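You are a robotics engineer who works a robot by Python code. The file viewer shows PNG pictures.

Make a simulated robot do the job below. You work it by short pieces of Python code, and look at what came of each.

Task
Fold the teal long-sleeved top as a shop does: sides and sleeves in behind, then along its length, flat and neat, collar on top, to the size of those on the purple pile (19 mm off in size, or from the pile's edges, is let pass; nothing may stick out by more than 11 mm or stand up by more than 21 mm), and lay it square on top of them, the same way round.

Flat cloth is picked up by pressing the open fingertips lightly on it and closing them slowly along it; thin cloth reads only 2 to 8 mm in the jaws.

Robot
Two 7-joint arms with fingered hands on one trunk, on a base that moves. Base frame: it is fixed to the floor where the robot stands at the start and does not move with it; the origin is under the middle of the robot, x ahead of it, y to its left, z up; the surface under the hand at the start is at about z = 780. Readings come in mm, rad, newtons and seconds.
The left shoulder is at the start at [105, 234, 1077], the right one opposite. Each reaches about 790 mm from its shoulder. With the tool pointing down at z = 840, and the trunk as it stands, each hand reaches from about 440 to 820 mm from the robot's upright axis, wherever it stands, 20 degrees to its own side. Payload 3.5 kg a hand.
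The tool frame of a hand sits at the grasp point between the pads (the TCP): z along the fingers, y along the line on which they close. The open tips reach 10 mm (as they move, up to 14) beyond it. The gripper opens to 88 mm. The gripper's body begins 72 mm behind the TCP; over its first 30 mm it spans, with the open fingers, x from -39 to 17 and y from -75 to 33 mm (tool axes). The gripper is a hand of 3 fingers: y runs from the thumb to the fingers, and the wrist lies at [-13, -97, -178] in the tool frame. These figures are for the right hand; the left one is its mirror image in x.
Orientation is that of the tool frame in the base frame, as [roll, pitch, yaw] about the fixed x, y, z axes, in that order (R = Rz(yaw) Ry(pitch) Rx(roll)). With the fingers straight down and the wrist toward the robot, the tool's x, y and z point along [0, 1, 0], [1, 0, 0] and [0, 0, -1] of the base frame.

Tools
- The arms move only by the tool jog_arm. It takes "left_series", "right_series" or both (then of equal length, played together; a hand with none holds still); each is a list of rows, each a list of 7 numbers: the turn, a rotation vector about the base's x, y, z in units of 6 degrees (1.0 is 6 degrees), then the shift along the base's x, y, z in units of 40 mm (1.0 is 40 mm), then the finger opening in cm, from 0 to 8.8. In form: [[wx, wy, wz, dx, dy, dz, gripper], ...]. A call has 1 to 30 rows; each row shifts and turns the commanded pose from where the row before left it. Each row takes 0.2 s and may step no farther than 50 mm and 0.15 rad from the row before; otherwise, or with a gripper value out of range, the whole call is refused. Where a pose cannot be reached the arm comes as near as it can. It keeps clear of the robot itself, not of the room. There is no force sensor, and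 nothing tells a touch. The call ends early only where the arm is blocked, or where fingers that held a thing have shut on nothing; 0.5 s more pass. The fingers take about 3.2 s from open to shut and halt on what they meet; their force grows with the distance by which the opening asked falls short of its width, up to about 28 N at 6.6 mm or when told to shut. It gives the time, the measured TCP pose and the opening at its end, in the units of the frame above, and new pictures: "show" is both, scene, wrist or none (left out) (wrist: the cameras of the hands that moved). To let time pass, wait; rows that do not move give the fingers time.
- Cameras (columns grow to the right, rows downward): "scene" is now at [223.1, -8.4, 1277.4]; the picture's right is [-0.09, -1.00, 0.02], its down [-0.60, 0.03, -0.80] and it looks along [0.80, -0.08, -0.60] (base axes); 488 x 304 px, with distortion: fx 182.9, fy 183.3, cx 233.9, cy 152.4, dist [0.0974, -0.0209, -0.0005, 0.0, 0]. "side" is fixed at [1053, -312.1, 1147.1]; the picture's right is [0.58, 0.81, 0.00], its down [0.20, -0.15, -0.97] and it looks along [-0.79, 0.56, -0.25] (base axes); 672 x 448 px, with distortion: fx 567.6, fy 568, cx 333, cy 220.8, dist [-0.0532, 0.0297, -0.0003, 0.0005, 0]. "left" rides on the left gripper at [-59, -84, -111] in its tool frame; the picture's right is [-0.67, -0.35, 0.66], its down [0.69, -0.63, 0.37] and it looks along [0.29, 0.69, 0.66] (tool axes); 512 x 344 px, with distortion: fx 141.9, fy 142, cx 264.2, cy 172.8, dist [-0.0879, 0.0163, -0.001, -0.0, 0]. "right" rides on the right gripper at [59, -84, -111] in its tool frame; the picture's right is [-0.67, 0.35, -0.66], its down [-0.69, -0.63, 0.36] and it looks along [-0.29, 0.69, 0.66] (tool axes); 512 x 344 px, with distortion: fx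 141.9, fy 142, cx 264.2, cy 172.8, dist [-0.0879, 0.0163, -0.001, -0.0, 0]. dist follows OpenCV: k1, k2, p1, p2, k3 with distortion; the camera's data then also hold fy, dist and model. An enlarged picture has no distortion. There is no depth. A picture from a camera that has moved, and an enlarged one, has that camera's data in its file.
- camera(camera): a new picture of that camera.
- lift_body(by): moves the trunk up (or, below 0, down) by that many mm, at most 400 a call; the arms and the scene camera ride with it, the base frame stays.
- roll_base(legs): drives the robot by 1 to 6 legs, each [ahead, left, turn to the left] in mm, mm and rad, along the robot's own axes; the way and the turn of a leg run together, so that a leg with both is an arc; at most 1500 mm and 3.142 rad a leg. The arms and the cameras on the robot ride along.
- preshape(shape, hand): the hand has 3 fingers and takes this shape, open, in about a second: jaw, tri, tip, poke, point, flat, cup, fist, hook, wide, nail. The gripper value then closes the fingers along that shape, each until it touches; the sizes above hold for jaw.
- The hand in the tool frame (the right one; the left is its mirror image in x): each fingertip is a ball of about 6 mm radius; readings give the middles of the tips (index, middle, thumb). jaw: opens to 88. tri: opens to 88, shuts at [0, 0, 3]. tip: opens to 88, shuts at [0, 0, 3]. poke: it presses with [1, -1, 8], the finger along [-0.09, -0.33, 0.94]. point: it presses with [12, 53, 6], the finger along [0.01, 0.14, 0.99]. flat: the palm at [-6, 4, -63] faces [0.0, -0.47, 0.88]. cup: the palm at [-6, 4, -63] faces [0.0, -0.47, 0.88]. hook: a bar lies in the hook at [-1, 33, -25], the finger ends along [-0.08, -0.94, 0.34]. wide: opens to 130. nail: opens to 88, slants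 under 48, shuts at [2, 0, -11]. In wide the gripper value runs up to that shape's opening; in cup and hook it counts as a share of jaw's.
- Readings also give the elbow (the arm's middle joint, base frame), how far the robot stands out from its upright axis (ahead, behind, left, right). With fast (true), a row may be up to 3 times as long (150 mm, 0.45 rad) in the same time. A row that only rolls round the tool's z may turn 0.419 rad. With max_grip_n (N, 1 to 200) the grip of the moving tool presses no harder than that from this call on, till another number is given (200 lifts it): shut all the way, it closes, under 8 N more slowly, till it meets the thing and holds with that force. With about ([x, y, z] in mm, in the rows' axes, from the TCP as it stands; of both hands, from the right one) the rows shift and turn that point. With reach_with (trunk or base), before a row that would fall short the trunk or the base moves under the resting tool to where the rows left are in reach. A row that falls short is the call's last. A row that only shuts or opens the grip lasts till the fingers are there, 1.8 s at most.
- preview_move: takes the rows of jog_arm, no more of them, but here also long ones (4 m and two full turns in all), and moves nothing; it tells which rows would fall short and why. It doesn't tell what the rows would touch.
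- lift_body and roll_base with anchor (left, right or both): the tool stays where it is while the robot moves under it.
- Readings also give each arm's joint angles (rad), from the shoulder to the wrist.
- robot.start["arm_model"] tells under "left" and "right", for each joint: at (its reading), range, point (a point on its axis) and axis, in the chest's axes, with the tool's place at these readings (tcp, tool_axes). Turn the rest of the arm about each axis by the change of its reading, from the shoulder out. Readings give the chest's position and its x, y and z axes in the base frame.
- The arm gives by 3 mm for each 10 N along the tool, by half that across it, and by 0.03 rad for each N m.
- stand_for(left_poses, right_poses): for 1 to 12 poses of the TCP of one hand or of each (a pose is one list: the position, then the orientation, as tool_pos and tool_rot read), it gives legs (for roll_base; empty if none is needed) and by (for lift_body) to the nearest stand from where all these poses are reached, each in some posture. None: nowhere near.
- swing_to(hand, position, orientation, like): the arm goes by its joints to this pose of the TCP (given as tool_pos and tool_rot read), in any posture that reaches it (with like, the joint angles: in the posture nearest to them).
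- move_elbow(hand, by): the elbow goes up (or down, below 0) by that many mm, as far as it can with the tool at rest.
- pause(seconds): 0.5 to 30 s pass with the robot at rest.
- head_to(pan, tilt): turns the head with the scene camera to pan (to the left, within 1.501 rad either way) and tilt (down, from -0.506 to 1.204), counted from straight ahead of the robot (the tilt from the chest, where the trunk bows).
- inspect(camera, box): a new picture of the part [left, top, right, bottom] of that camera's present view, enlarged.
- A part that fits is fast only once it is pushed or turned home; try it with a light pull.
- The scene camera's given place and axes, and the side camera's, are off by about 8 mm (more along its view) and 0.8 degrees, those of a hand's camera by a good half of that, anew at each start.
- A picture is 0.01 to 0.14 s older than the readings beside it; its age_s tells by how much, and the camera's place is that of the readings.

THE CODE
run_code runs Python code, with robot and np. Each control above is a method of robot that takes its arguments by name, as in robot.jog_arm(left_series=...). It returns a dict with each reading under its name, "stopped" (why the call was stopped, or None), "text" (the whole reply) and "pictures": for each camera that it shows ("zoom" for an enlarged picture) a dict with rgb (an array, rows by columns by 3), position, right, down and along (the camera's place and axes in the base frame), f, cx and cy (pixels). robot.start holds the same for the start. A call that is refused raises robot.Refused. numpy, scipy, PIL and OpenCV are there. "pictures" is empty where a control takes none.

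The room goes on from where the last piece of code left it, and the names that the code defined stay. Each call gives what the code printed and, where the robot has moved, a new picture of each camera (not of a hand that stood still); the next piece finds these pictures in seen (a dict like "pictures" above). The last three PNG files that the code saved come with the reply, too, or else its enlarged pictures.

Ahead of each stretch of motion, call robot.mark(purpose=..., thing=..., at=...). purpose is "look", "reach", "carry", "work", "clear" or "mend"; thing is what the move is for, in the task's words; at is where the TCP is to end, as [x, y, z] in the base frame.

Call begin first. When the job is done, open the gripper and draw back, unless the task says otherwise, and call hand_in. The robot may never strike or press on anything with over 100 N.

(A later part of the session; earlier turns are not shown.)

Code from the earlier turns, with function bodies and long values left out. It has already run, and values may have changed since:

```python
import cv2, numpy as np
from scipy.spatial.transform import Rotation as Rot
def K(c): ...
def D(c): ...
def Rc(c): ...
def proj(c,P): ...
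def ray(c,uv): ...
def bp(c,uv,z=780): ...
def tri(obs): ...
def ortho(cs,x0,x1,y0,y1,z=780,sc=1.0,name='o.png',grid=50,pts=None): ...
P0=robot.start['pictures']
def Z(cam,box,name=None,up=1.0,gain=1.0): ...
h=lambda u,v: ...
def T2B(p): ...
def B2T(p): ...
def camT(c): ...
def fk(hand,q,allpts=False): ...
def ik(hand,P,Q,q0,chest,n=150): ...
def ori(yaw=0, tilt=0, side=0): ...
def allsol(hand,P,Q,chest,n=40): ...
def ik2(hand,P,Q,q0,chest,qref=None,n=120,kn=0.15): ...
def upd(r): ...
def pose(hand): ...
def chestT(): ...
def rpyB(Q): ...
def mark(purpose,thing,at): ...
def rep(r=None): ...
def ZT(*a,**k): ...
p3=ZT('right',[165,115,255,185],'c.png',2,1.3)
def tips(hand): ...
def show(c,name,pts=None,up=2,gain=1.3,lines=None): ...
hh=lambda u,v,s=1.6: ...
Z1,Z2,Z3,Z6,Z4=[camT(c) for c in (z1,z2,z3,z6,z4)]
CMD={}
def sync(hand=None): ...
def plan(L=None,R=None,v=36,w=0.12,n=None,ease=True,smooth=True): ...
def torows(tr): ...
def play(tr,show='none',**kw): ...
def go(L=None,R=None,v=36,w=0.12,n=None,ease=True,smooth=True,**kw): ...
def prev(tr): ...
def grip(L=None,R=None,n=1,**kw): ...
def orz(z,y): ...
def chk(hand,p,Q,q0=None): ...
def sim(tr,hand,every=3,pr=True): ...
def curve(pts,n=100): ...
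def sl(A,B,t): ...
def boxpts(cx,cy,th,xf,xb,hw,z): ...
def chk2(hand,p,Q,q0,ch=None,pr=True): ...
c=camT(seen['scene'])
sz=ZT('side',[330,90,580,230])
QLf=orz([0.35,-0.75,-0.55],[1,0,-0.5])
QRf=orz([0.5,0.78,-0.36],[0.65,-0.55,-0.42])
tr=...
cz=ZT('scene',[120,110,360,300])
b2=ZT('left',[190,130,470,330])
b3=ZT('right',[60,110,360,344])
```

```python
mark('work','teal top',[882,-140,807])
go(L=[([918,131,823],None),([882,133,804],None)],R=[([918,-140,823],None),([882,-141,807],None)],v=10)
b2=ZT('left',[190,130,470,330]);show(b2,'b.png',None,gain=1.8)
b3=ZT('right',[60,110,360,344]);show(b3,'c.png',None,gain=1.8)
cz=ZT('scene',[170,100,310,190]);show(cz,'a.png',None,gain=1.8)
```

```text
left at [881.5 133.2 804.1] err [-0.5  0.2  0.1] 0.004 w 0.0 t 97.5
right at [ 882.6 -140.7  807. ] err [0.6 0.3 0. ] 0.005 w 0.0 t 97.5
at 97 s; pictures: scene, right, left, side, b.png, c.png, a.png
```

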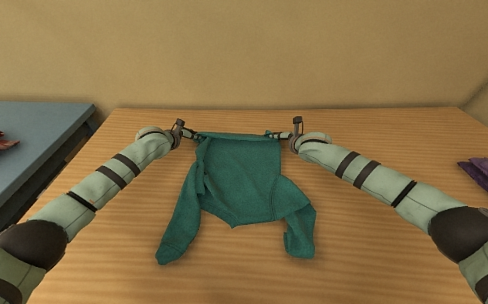

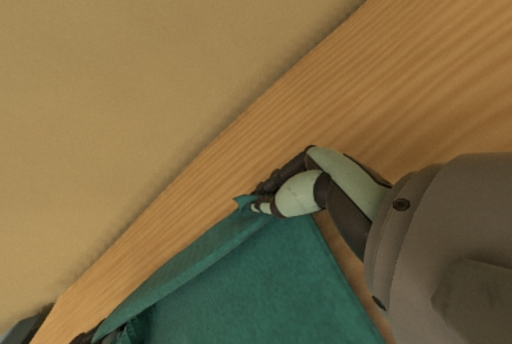

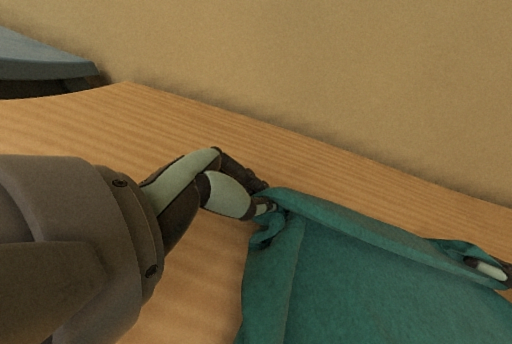

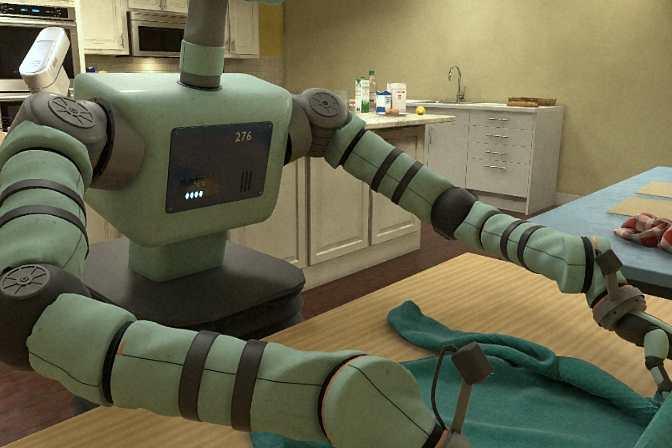

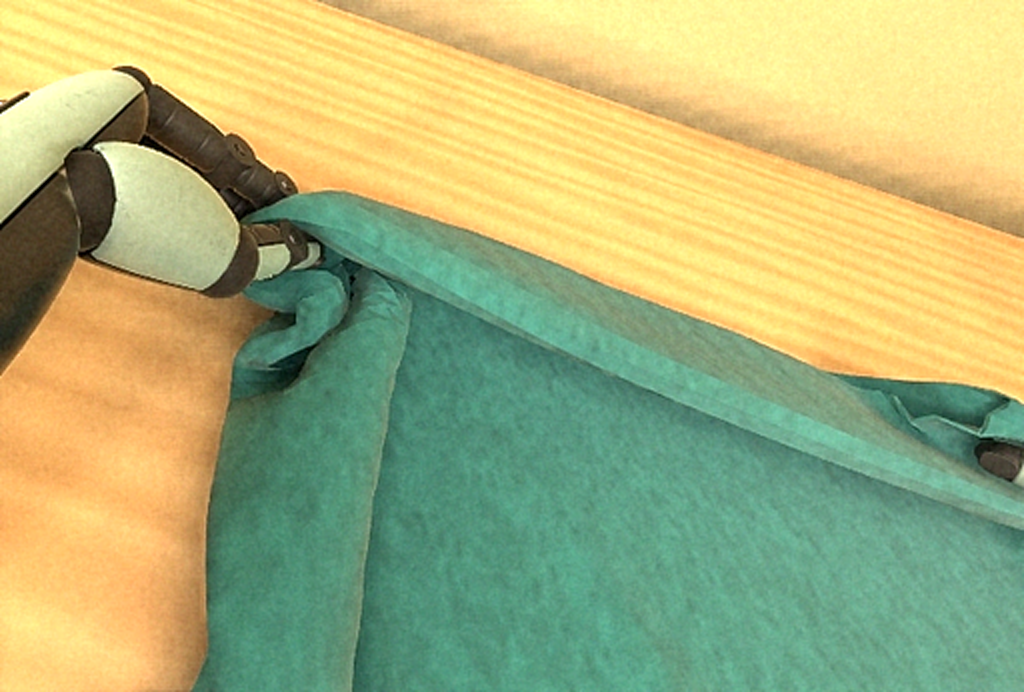

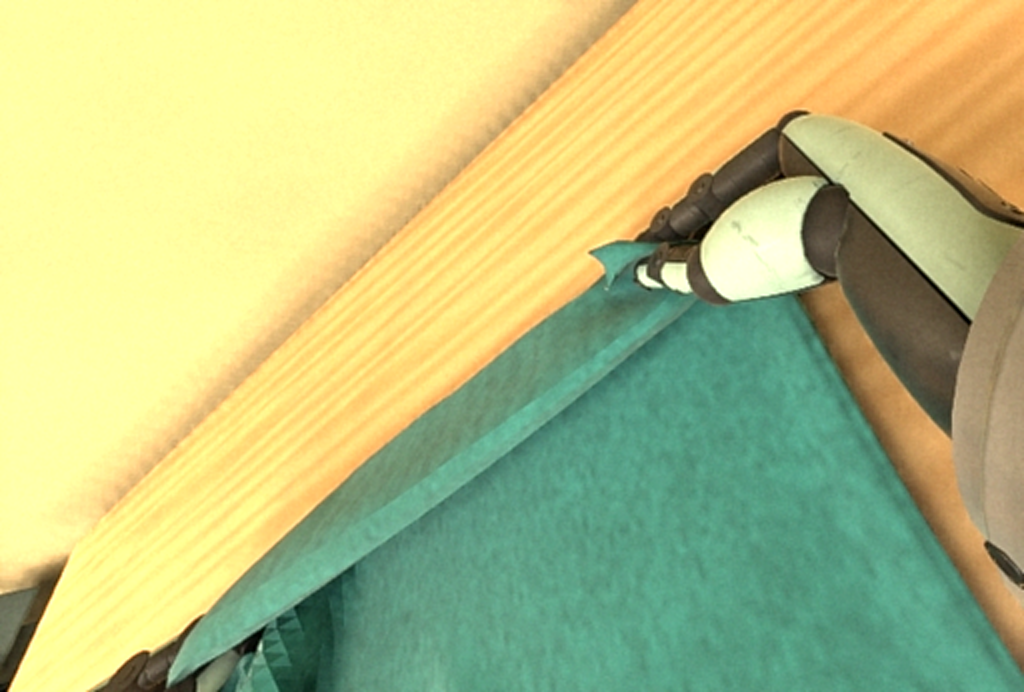

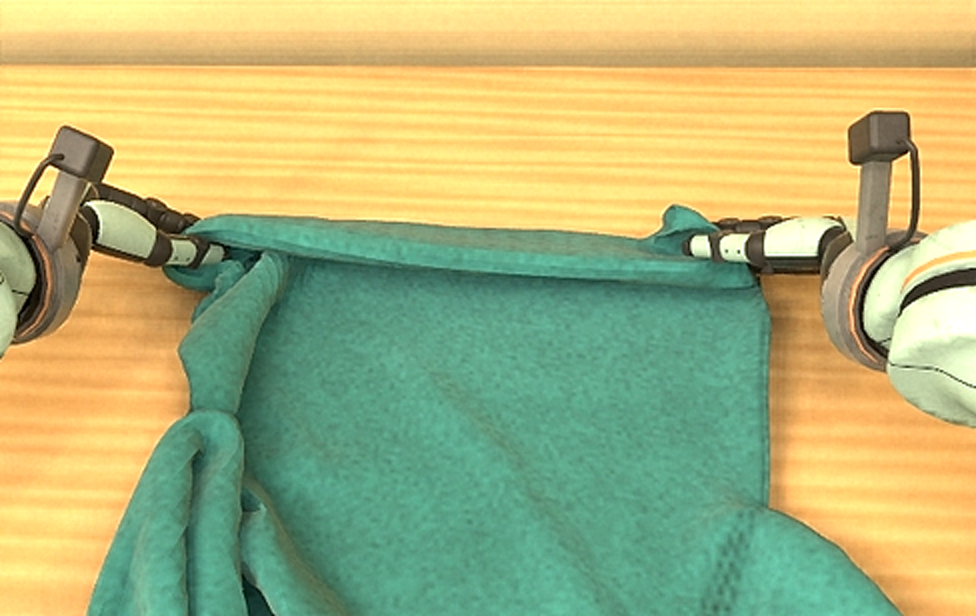

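```python
go(L=[([905,136,803],None)],R=[([905,-141,806],None)],v=9)
mark('clear','teal top',[760,-300,960])
grip(L=2.4,R=2.4)
go(L=[([902,175,822],None,3.0),([860,250,890],sl(CMD['left'][1],ori(-30),0.4),3.5),([720,320,980],ori(-30),4)],
   R=[([890,-180,822],None,3.0),([850,-255,890],sl(CMD['right'][1],ori(30),0.4),3.5),([720,-330,980],ori(30),4)],v=[14,28,36]);rep()
cz=ZT('scene',[120,100,360,290])
ortho([camT(seen['scene']),cz],380,1080,-330,330,z=785,sc=1.3,name='a.png')
```

```text
left at [905.  135.9 803.7] err [-0.  -0.1  0.7] 0.004 w 0.0 t 98.8
right at [ 906.1 -140.7  806.7] err [1.1 0.3 0.7] 0.007 w 0.0 t 98.8
grip {'left_series': 23.5, 'right_series': 25.4} None t 100.1
left at [719.6 319.8 980.2] err [-0.4 -0.2  0.2] 0.003 w 38.6 t 105.3
right at [ 720.  -329.9  979.9] err [-0.   0.1 -0.1] 0.003 w 39.4 t 105.3
t 105.3 stopped None
left [719.6 319.8 980.2] y [ 0.87 -0.5   0.  ] z [ 0.  0. -1.] w 38.6 q [ 1.17  1.35 -0.53  1.61  1.98 -1.5   0.42] el [ 388.  486. 1067.]
right [ 720.  -329.9  979.9] y [0.87 0.5  0.  ] z [-0.  0. -1.] w 39.4 q [ 1.44  1.5  -0.98  1.63  2.08 -1.24  0.32] el [ 376. -501. 1119.]
at 105 s; pictures: scene, right, left, side, a.png
```

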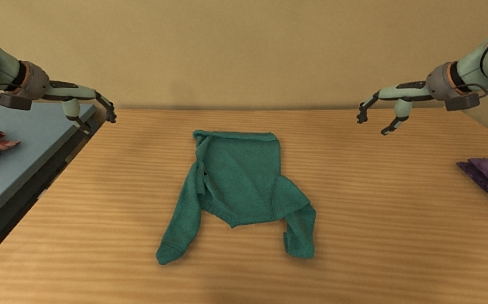

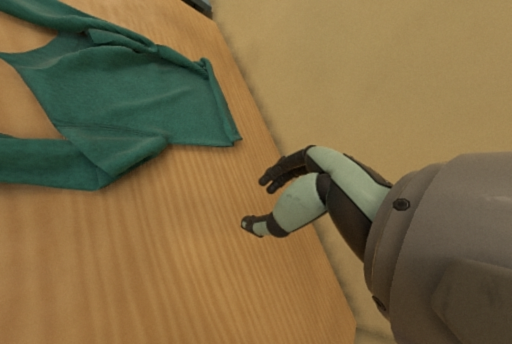

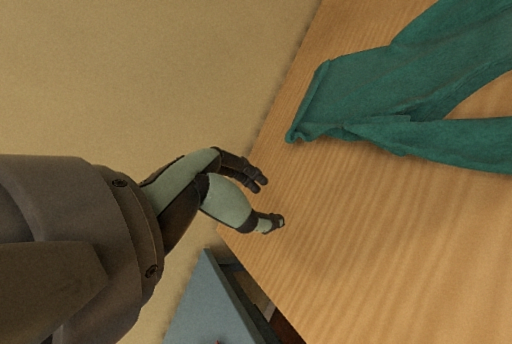

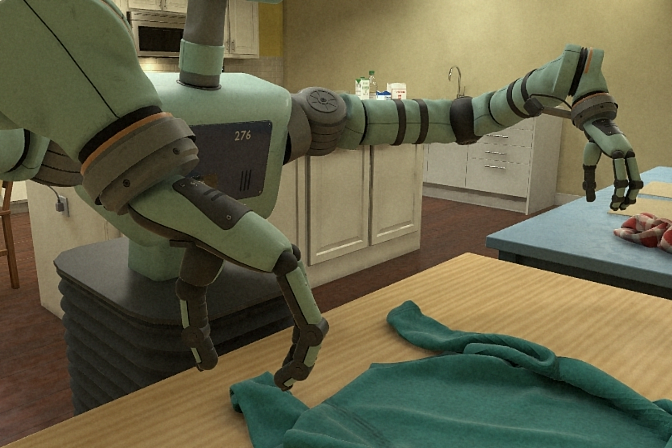

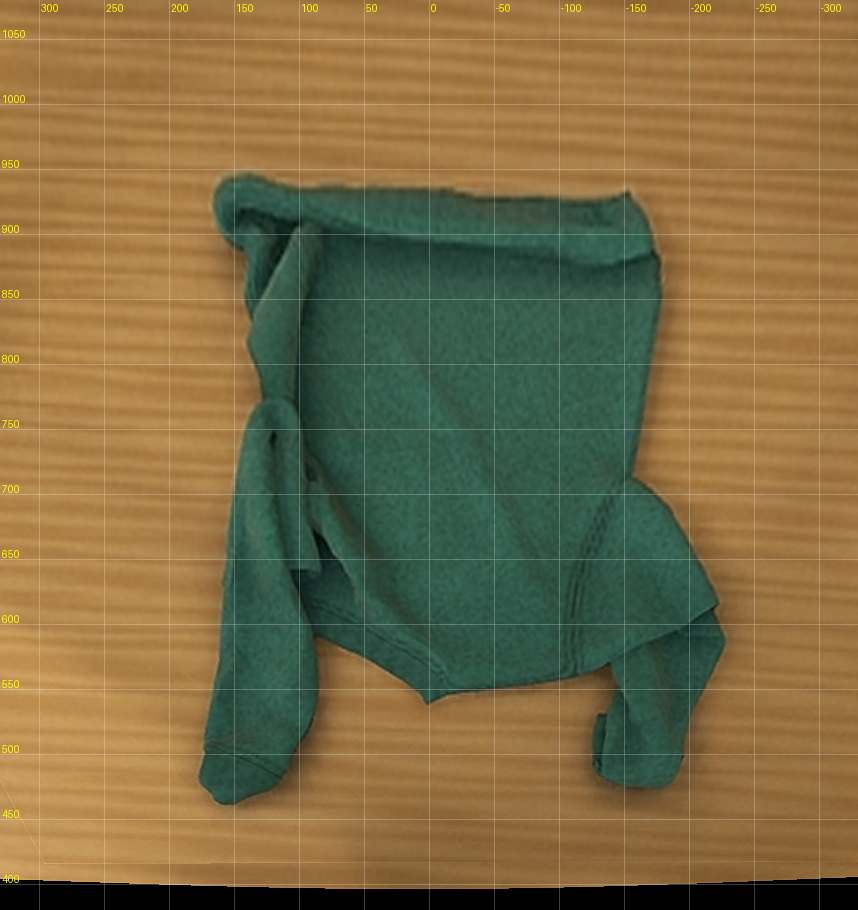

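```python
CAL=[]
def tipzoom(cam,hand,name,half=22):
    full=camT(robot.camera(camera=cam)['pictures'][cam]);t=tips(hand);uv=proj(full,t);m=(uv.min(0)+uv.max(0))/2
    hw=max(half,(np.ptp(uv[:,1])/2+10)*1.55,np.ptp(uv[:,0])/2+14);H,W=full['rgb'].shape[:2]
    box=[max(0,m[0]-hw),max(0,m[1]-hw/1.55),min(W,m[0]+hw),min(H,m[1]+hw/1.55)]
    z=ZT(cam,box);show(z,name,t,up=2 if cam!='side' else 1.6,gain=1.9)
    up=2 if cam!='side' else 1.6
    print(cam,hand,((proj(z,t)+.5)*up-.5).round().tolist());return z,t
k1=tipzoom('scene','left','a.png',42);k2=tipzoom('scene','right','b.png',42);k3=tipzoom('side','right','c.png',60)
```

```text
scene left [[605.0, 261.0], [562.0, 247.0], [365.0, 382.0]]
scene right [[390.0, 272.0], [430.0, 251.0], [629.0, 387.0]]
side right [[933.0, 360.0], [865.0, 430.0], [161.0, 292.0]]
at 105 s; pictures: a.png, b.png, c.png
```

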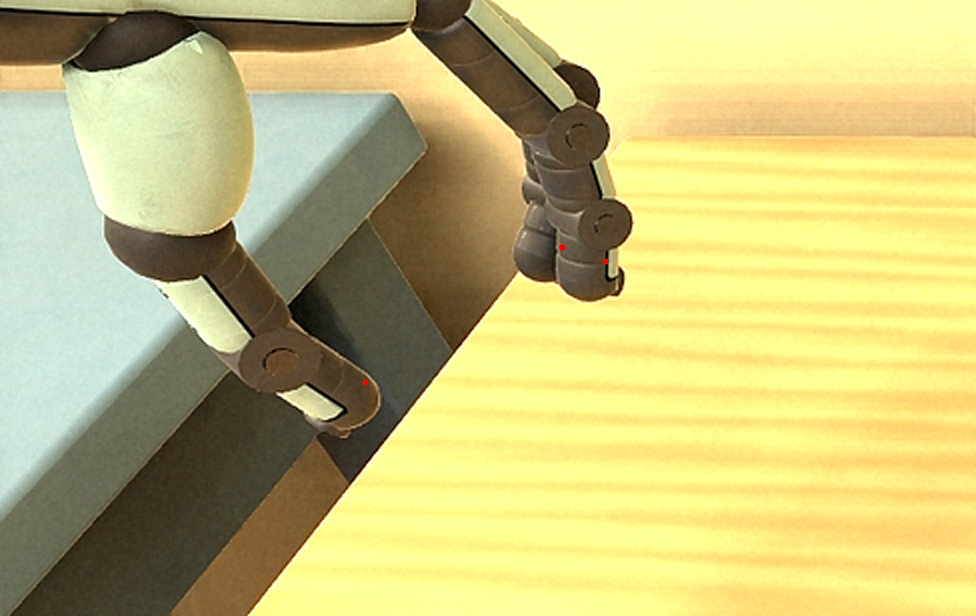

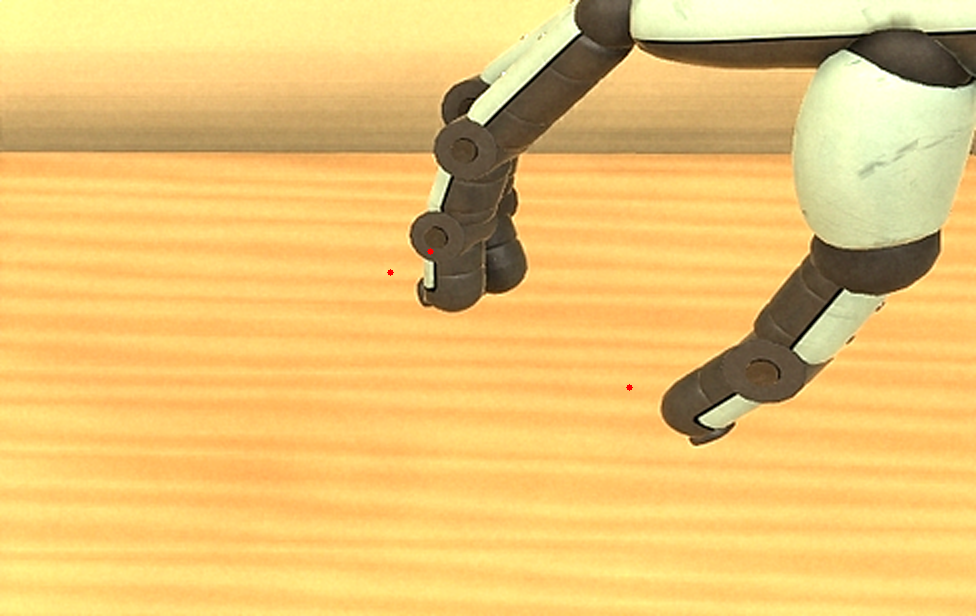

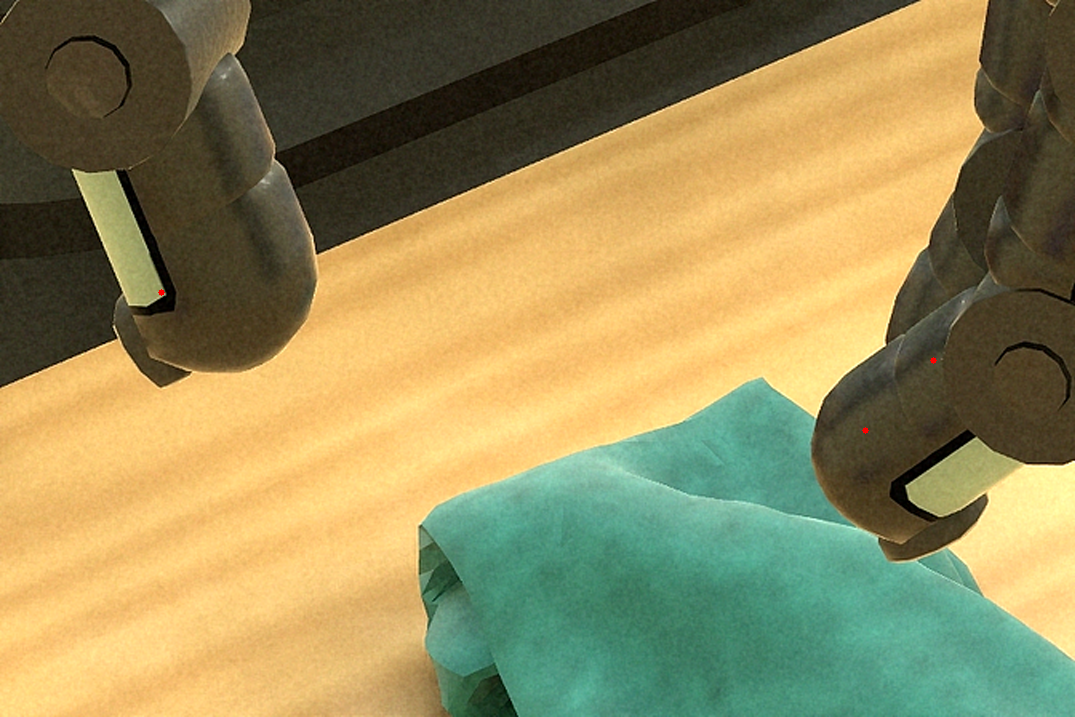

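```python
k4=tipzoom('side','left','a.png',56);k5=tipzoom('left','left','b.png',44);k6=tipzoom('right','right','c.png',44)
```

```text
side left [[620.0, 404.0], [694.0, 401.0], [385.0, 327.0]]
left left [[469.0, 126.0], [392.0, 216.0], [641.0, 565.0]]
right right [[556.0, 125.0], [637.0, 197.0], [398.0, 568.0]]
at 105 s; pictures: a.png, b.png, c.png
```

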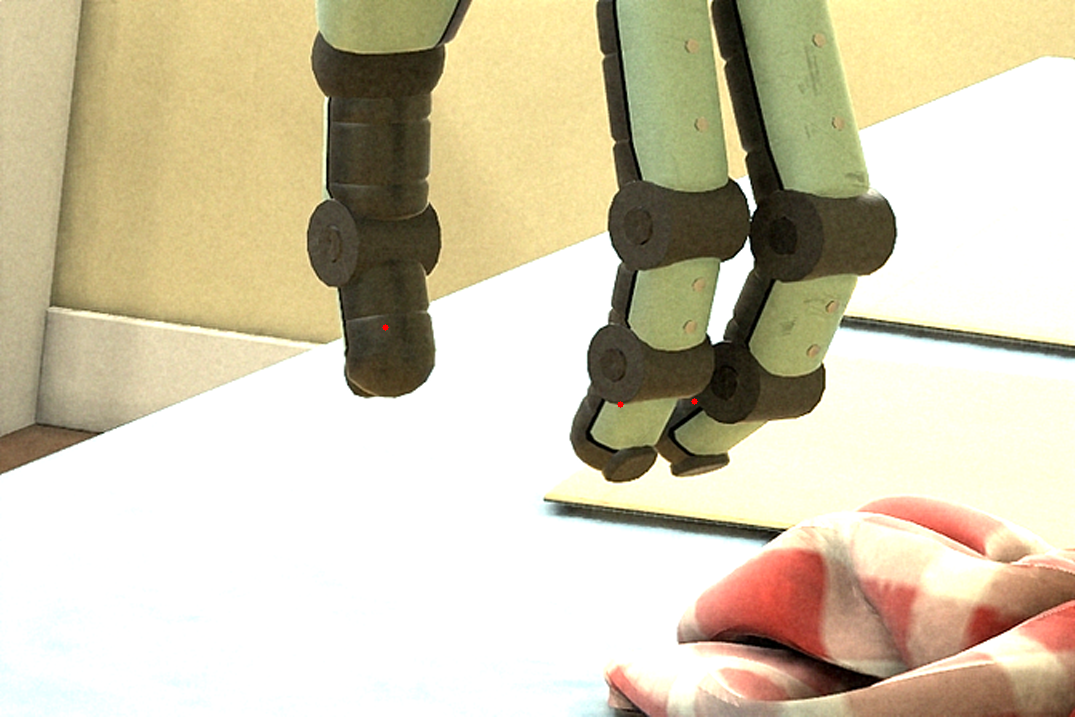

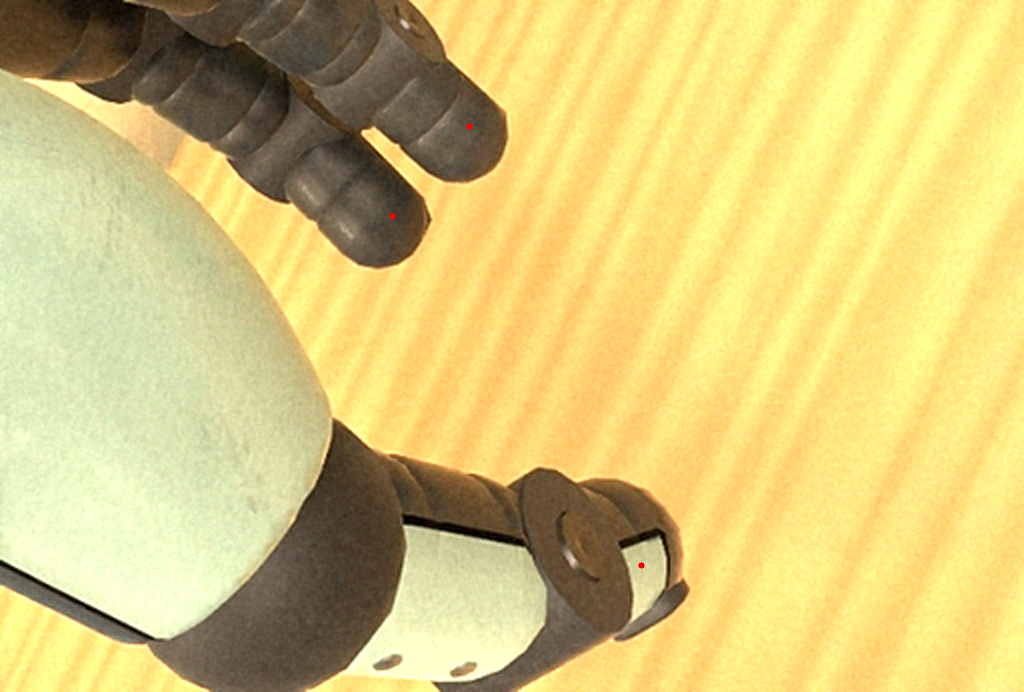

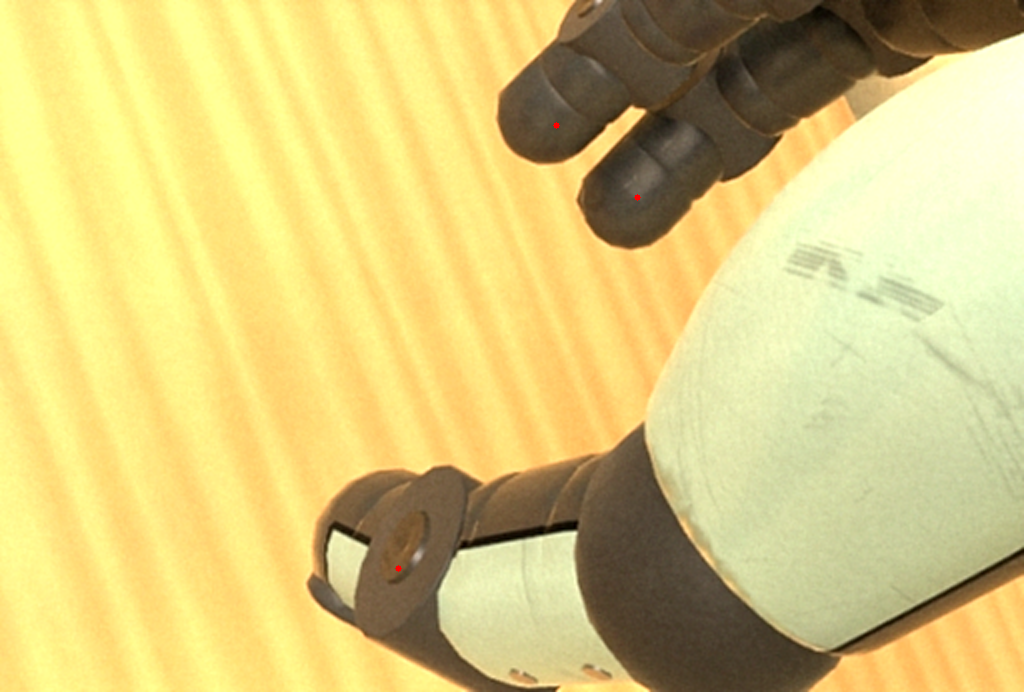

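```python
f1=ZT('scene',[150,120,330,236]);show(f1,'a.png',None,gain=1.8)
f2=ZT('right',[0,0,260,175]);show(f2,'b.png',None,gain=2.0)
f3=ZT('left',[270,20,512,185]);show(f3,'c.png',None,gain=2.0)
```

```text
at 105 s; pictures: a.png, b.png, c.png
```

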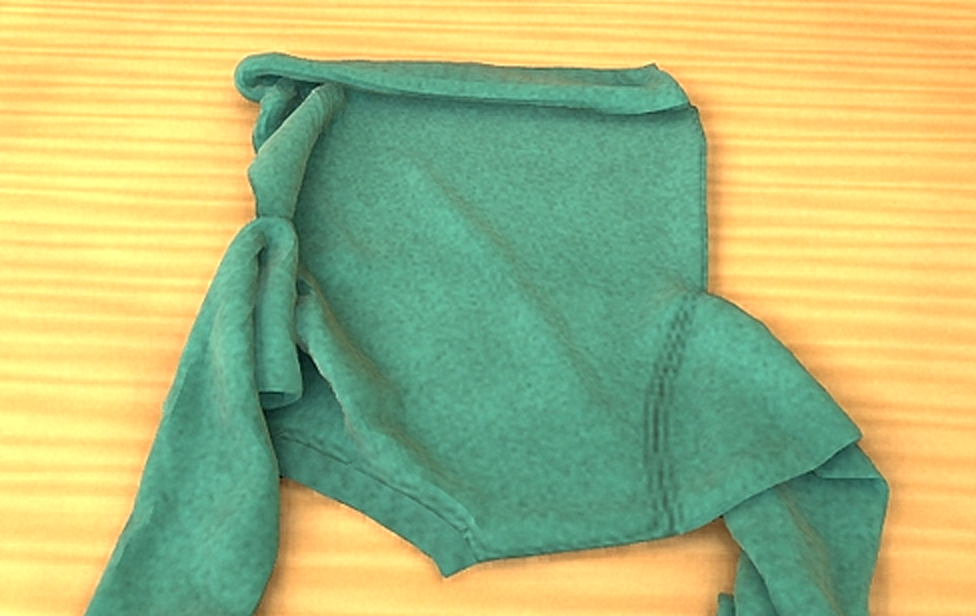

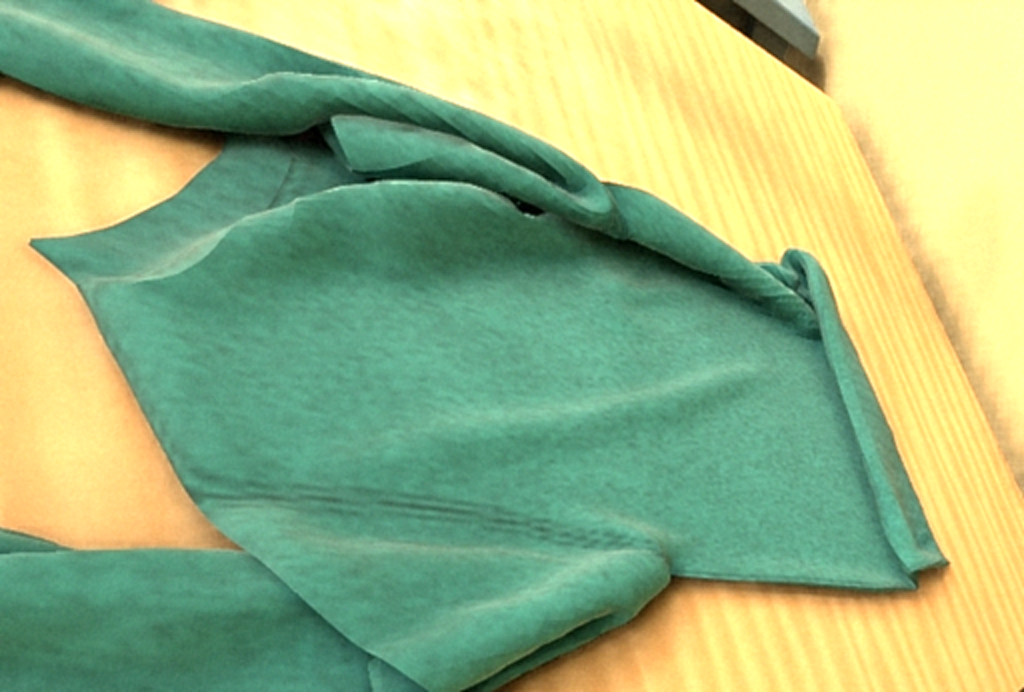

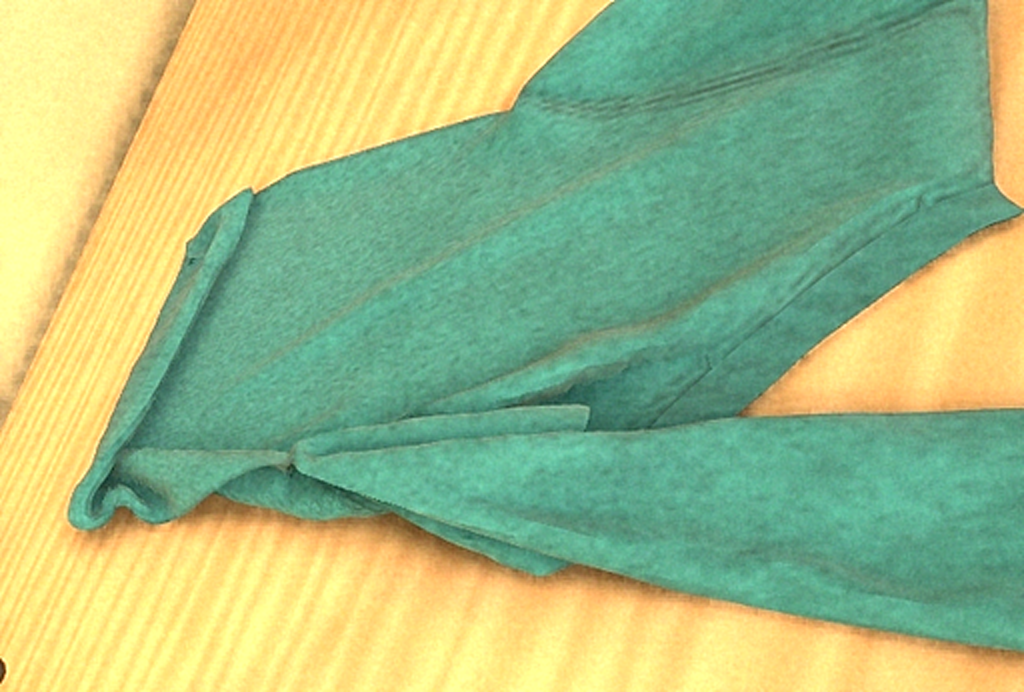

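```python
f4=ZT('scene',[150,165,330,279]);show(f4,'a.png',None,gain=1.8)
f5=ZT('side',[370,280,640,448]);show(f5,'b.png',None,up=1.6,gain=2.2)
f6=ZT('side',[215,330,400,448]);show(f6,'c.png',None,up=1.6,gain=2.2)
```

```text
at 105 s; pictures: a.png, b.png, c.png
```

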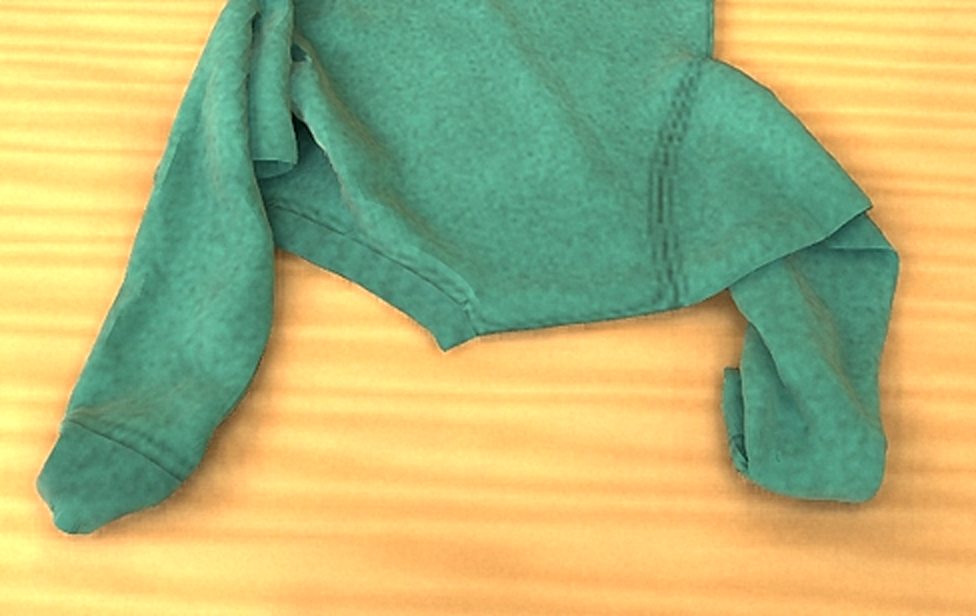

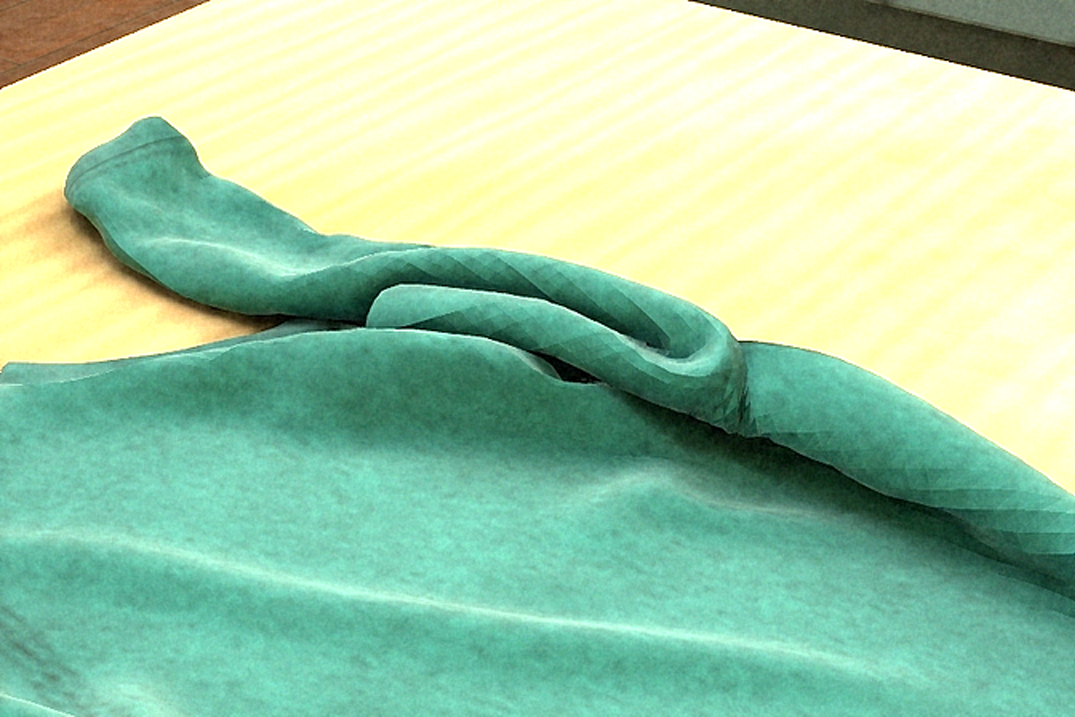

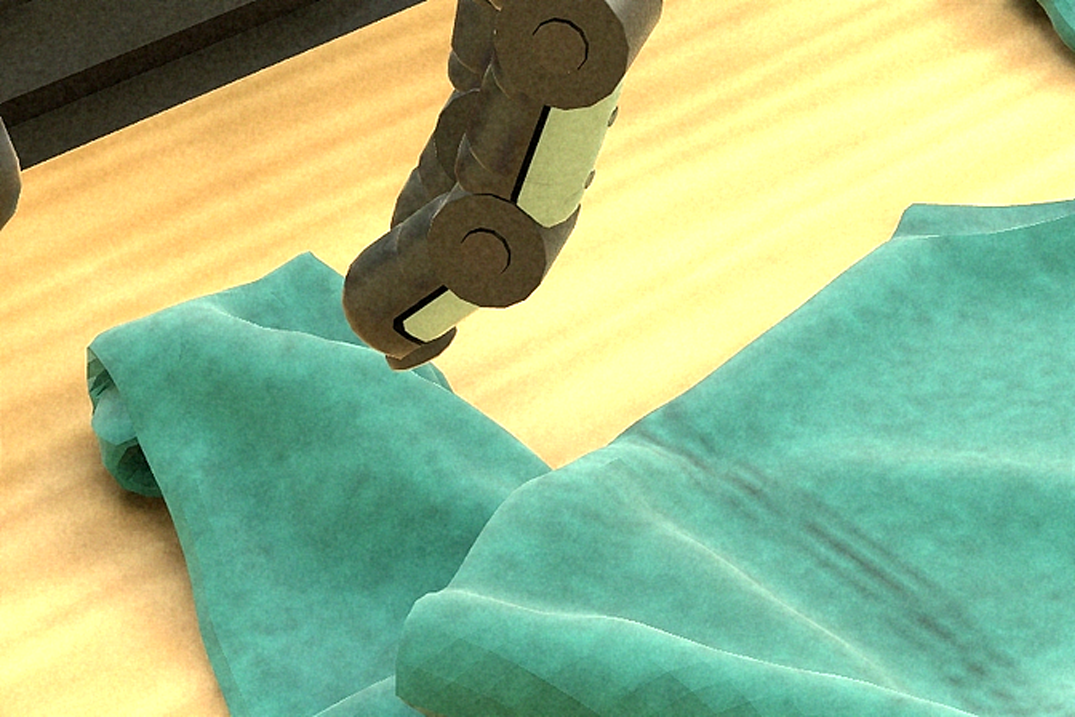

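```python
g1=ZT('side',[415,220,527,295]);show(g1,'a.png',None,up=1.6,gain=1.2)
g2=ZT('left',[175,200,260,257]);show(g2,'b.png',None,gain=1.5)
g3=ZT('right',[310,290,395,344]);show(g3,'c.png',None,gain=1.5)
```

```text
at 105 s; pictures: a.png, b.png, c.png
```

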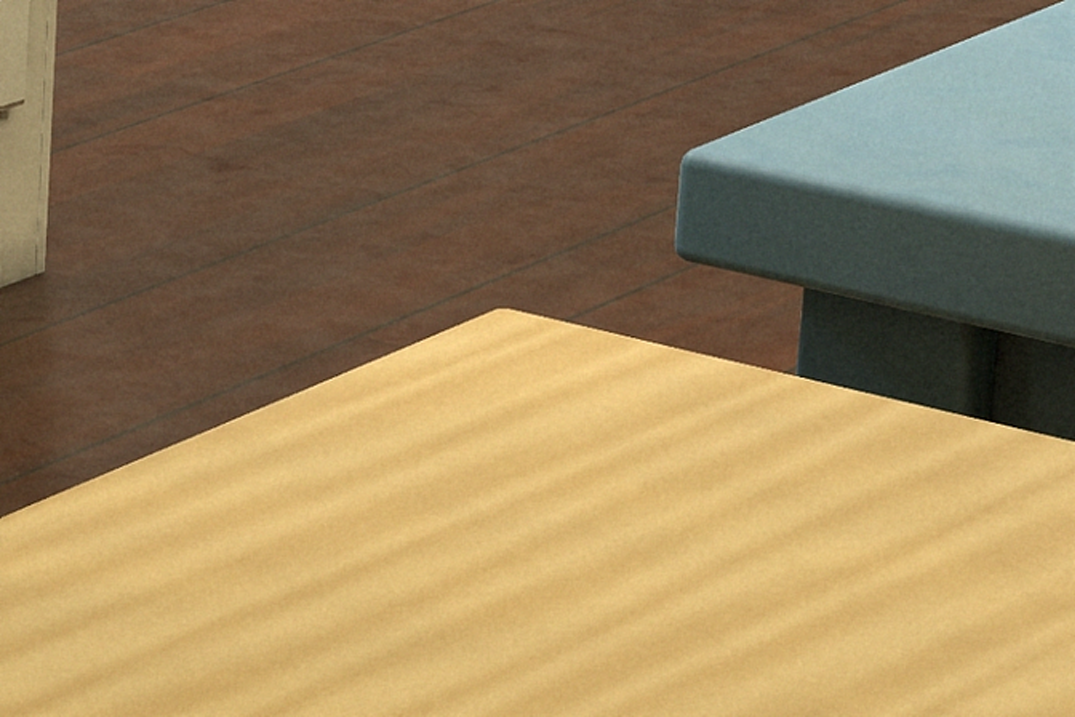

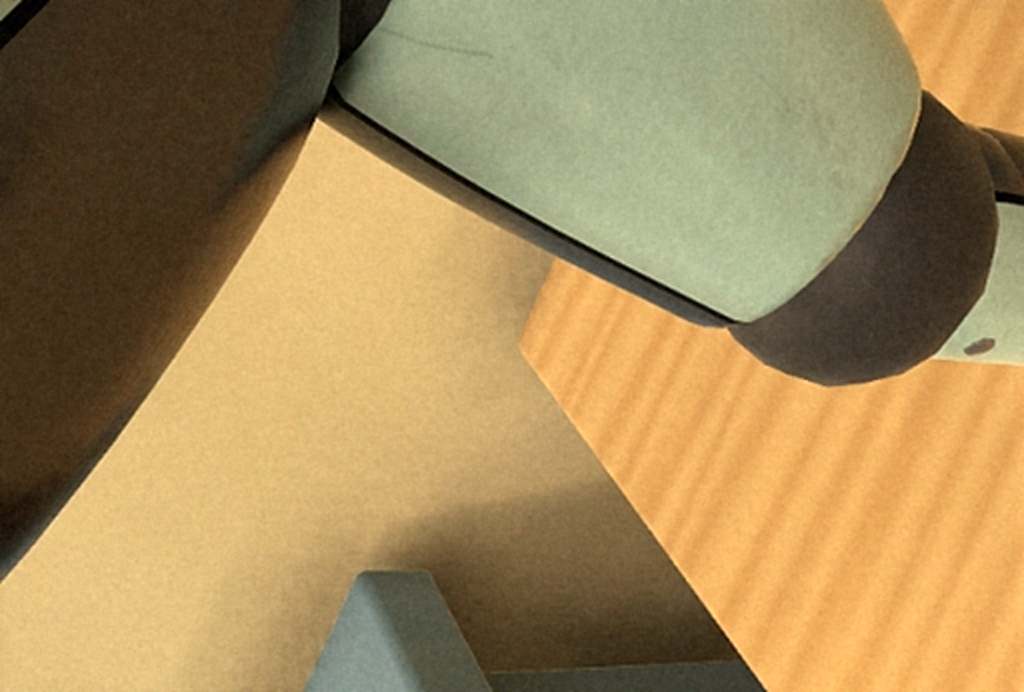

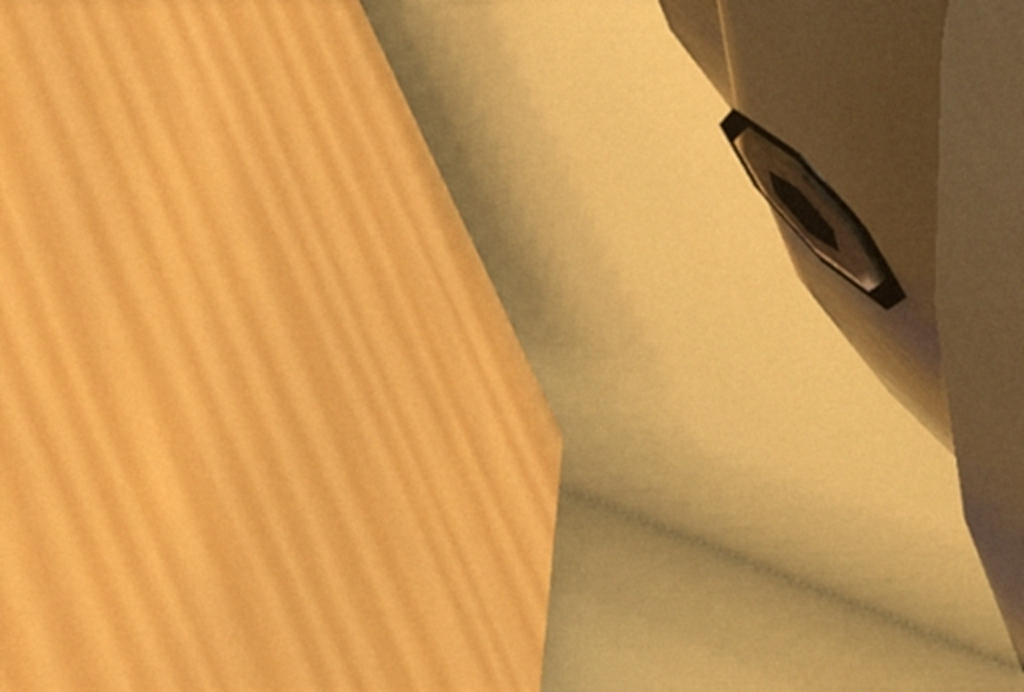

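```python
from scipy.optimize import least_squares
def corr(c,p):
    c=dict(c);M=Rc(c);M2=Rot.from_rotvec(p[3:]).as_matrix()@M
    c['position']=c['position']+p[:3]@M;c['right'],c['down'],c['along']=M2;return c
OBS=[]  # (camname,cam,uv,point(name or xyz),sigma in original px)
def ob(cn,c,uv,pt,up=None,sg=0.5):
    up=up or (1.6 if cn=='side' else 2);OBS.append((cn,c,np.array(hh(uv[0],uv[1],up)),pt,sg))
for (z,t),cn,uvs in ((k1,'scene',[(584,272),(541,254),(352,400)]),(k2,'scene',[(455,283),(498,265),(690,408)]),(k3,'side',[None,(888,465),(232,288)]),(k4,'side',[(608,436),(695,432),(391,354)]),(k5,'left',[(456,131),(376,215),(612,550)]),(k6,'right',[(549,112),(631,196),(385,545)])):
    for i,uv in enumerate(uvs):
        if uv: ob(cn,z,uv,t[i],sg=1.0 if cn!='side' else 2.0)
for nm,l in (('ctip',[('scene',f1,(445,577)),('right',f2,(31,242)),('left',f3,(1023,212)),('side',f6,(912,205))]),
             ('hemR',[('scene',f1,(655,65)),('right',f2,(948,563)),('left',f3,(187,243))]),
             ('neck',[('scene',f1,(480,562)),('right',f2,(77,287)),('left',f3,(994,185)),('side',f6,(890,240))]),
             ('FL',[('right',f2,(830,96)),('left',g2,(519,346)),('scene',k1[0],(624,136))]),
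             ('NL',[('side',g1,(501,306))]),('FR',[('right',g3,(562,437))])):
    for cn,c_,uv in l: ob(cn,c_,uv,nm)
ob('left',camT(P0['left']),(287,341),'NL',1,1.0);ob('right',camT(P0['right']),(340,289),'NR',1,1.0)
ob('scene',camT(P0['scene']),(33,149),'FL',1,1.0)
for nm,l in (('C0',[('scene',Z1,(176,555)),('right',Z2,(130,297)),('left',Z3,(433,657)),('right',p3,(160,297))]),
             ('E0',[('scene',Z1,(752,312)),('right',Z2,(720,575)),('right',p3,(697,593)),('side',Z4,(231,550))])):
    for cn,c_,uv in l: ob(cn,c_,uv,nm,sg=1.0)
CN=['scene','side','left','right'];F0={'scene':183,'side':568,'left':142,'right':142}
def solve():
    names=sorted({o[3] for o in OBS if isinstance(o[3],str)}-{'FL','NL','FR','NR'})
    X0=[tri([(o[1],o[2]) for o in OBS if isinstance(o[3],str) and o[3]==n])[0] for n in names]
    def unpack(x):
        cp={n:x[6*i:6*i+6]*[1,1,1,.001,.001,.001] for i,n in enumerate(CN)};xn,xf,yl,yr,zt,a=x[24:30]
        Rz=Rot.from_euler('z',a*.001).as_matrix()
        P={'FL':Rz@[xf,yl,zt],'NL':Rz@[xn,yl,zt],'FR':Rz@[xf,yr,zt],'NR':Rz@[xn,yr,zt]}
        P.update({n:x[30+3*i:33+3*i] for i,n in enumerate(names)});return cp,P
    def res(x):
        cp,P=unpack(x);r=[]
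        for cn,c_,uv,pt,sg in OBS:
            X=P[pt] if isinstance(pt,str) else pt
            r+=list((proj(corr(c_,cp[cn]),X)[0]-uv)*F0[cn]/c_['f']/sg)
        for i,n in enumerate(CN):
            k=1 if n in('scene','side') else 0.55
            r+=list(x[6*i:6*i+6]/(np.array([5,5,10,9,9,9])*k))
        r.append((x[28]-780)/3)
        return np.array(r)
    s_=least_squares(res,np.r_[np.zeros(24),389,1139,537,-957,780,0,np.ravel(X0)],loss='soft_l1')
    cp,P=unpack(s_.x);rr=res(s_.x)
    for n in CN: print(n,cp[n][:3].round(1),np.degrees(cp[n][3:]).round(2))
    print('table',s_.x[24:30].round(1));print({n:P[n].round(1).tolist() for n in names});print(np.abs(rr[:2*len(OBS)]).reshape(-1,2).max(1).round(1))
    return cp
CP=solve()
```

```text
scene [-4.6 -6.  13.7] [0.13 0.04 0.14]
side [  0.5  -1.6 -10.1] [-0.28  0.34 -0.13]
left [ 2.1 -0.7 -6.6] [-0.04  0.13 -0.26]
right [0.9 1.4 1.1] [ 0.06  0.02 -0.18]
table [ 382.5 1095.8  537.1 -957.4  780.1    1.9]
{'C0': [627.1, 83.6, 790.1], 'E0': [668.3, -81.0, 797.4], 'ctip': [548.3, 5.5, 784.7], 'hemR': [935.8, -147.3, 784.1], 'neck': [555.5, -11.2, 785.3]}
[    0.4     0.4     1.      0.3     0.3     1.2     1.5     1.      0.7     0.      0.3     0.1     0.5     0.3     0.      1.2     1.      0.  11575.9
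 11346.2     0.      0.2     0.2     0.2     0.2 11601.6 11330.6     0.1     0.2     1.      1.1     0.2     0.7     0.1     1.4     0.4     0.1     0.1
     0.      0.1     0.7     0.1     0.7     0.1]
at 105 s; pictures: none, as the robot has not moved
```

```python
def proj(c,P):
    P=np.atleast_2d(np.array(P,float))
    q=(P-c['position'])@Rc(c).T
    x=q[:,0]/q[:,2];y=q[:,1]/q[:,2]
    k1_,k2_,p1_,p2_,k3_=D(c)
    r2=x*x+y*y
    f=1+k1_*r2+k2_*r2**2+k3_*r2**3
    xd=x*f+2*p1_*x*y+p2_*(r2+2*x*x); yd=y*f+p1_*(r2+2*y*y)+2*p2_*x*y
    uv=np.stack([c['f']*xd+c['cx'],c.get('fy',c['f'])*yd+c['cy']],1)
    lim=1e9 if k1_==0 else (6.5 if c['f']<150 else 2.6)
    uv[(q[:,2]<=1)|(r2>lim)]=-1e4
    return uv
CP=solve()
def ZC(cam,box): 
    c=ZT(cam,box);c2=corr(c,CP[cam]);c2['raw']=c;return c2
def FC(cam):
    c=camT(robot.camera(camera=cam)['pictures'][cam]);c2=corr(c,CP[cam]);c2['raw']=c;return c2
def zoomat(cam,pts,margin=8,minw=None):
    full=FC(cam);uv=proj(full,pts);uv=uv[uv[:,0]>-1e3];H,W=full['rgb'].shape[:2]
    lo=uv.min(0)-margin;hi=uv.max(0)+margin;m=(lo+hi)/2
    hw=max((hi-lo)[0]/2,(hi-lo)[1]/2*W/H,(minw or W/6)/2);hh_=hw*H/W
    m[0]=np.clip(m[0],min(hw,W/2),max(W-hw,W/2));m[1]=np.clip(m[1],min(hh_,H/2),max(H-hh_,H/2))
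    return ZC(cam,[max(0,m[0]-hw),max(0,m[1]-hh_),min(W,m[0]+hw),min(H,m[1]+hh_)])
def topview(x0,x1,y0,y1,z=785,sc=1.5,name='a.png',cam='scene',gain=1.5,tiles=(2,2),pts=None,grid=50):
    full=FC(cam);cs=[full]
    for i in range(tiles[0]):
        for j in range(tiles[1]):
            xa,xb=x0+(x1-x0)*i/tiles[0],x0+(x1-x0)*(i+1)/tiles[0];ya,yb=y0+(y1-y0)*j/tiles[1],y0+(y1-y0)*(j+1)/tiles[1]
            try: cs.append(zoomat(cam,[[xa,ya,z],[xa,yb,z],[xb,ya,z],[xb,yb,z]],3))
            except Exception as e: print('tile',e)
    mu=None
    for c in cs: c['rgb']=np.clip(c['rgb'].astype(float)*gain,0,255).astype(np.uint8)
    return ortho(cs,x0,x1,y0,y1,z=z,sc=sc,name=name,pts=pts,grid=grid)
F1,F2,F3,F4,F5,F6=[corr(c_,CP[n]) for c_,n in ((f1,'scene'),(f2,'right'),(f3,'left'),(f4,'scene'),(f5,'side'),(f6,'side'))]
topview(420,980,-300,300,sc=1.6)
print('L cuff top',tri([(F4,h(68,420)),(F5,hh(180,135))]),tri([(F4,h(182,482)),(F5,hh(68,195))]))
print('L armpit',tri([(F1,h(275,222)),(F3,h(293,462)),(F5,hh(742,365))]))
print('R sleeve end',tri([(F4,h(748,472)),(F6,hh(308,253))]),tri([(F4,h(872,497)),(F6,hh(90,348))]))
print('R upper fold',tri([(F4,h(872,208)),(F6,hh(400,695))]))
```

```text
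scene [-4.9 -7.1 13.4] [0.26 0.06 0.14]
side [  1.   -1.8 -11.5] [-0.2   0.39  0.06]
left [ 1.9 -0.8 -6.4] [ 0.    0.05 -0.18]
right [ 1.7  0.  -3.6] [ 0.26  0.26 -0.21]
table [ 382.5 1093.1  536.7 -961.4  780.1    1.9]
{'C0': [620.9, 84.1, 797.9], 'E0': [668.3, -79.3, 795.6], 'ctip': [549.1, 5.8, 784.0], 'hemR': [934.8, -146.2, 784.2], 'neck': [555.8, -10.5, 783.4]}
[0.6 0.6 0.7 0.3 0.1 1.4 2.1 0.8 0.6 0.2 0.4 0.2 0.4 0.3 0.4 1.  0.7 0.7 0.5 0.2 0.3 0.3 0.6 0.6 0.4 0.5 0.4 0.9 0.7 0.9 1.4 0.6 1.  0.4 1.6 0.4 0.7 0.3 0.3
 0.1 0.3 0.3 0.6 0. ]
L cuff top (array([507.72, 164.45, 806.56]), [1.0184824017370921, 1.0184824017372596]) (array([488.93, 115.75, 790.6 ]), [0.32297491209909807, 0.32297491209907675])
L armpit (array([750.65, 113.4 , 813.22]), [2.3766022310661277, 1.5098190166927392, 2.289565657287749])
R sleeve end (array([ 490.26, -122.74,  801.64]), [1.3627638281086347, 1.3627638281086056]) (array([ 482.08, -173.44,  797.72]), [1.5971174812691649, 1.5971174812691504])
R upper fold (array([ 613.42, -208.34,  801.07]), [0.6291297288514096, 0.6291297288514759])
at 105 s; pictures: a.png
```

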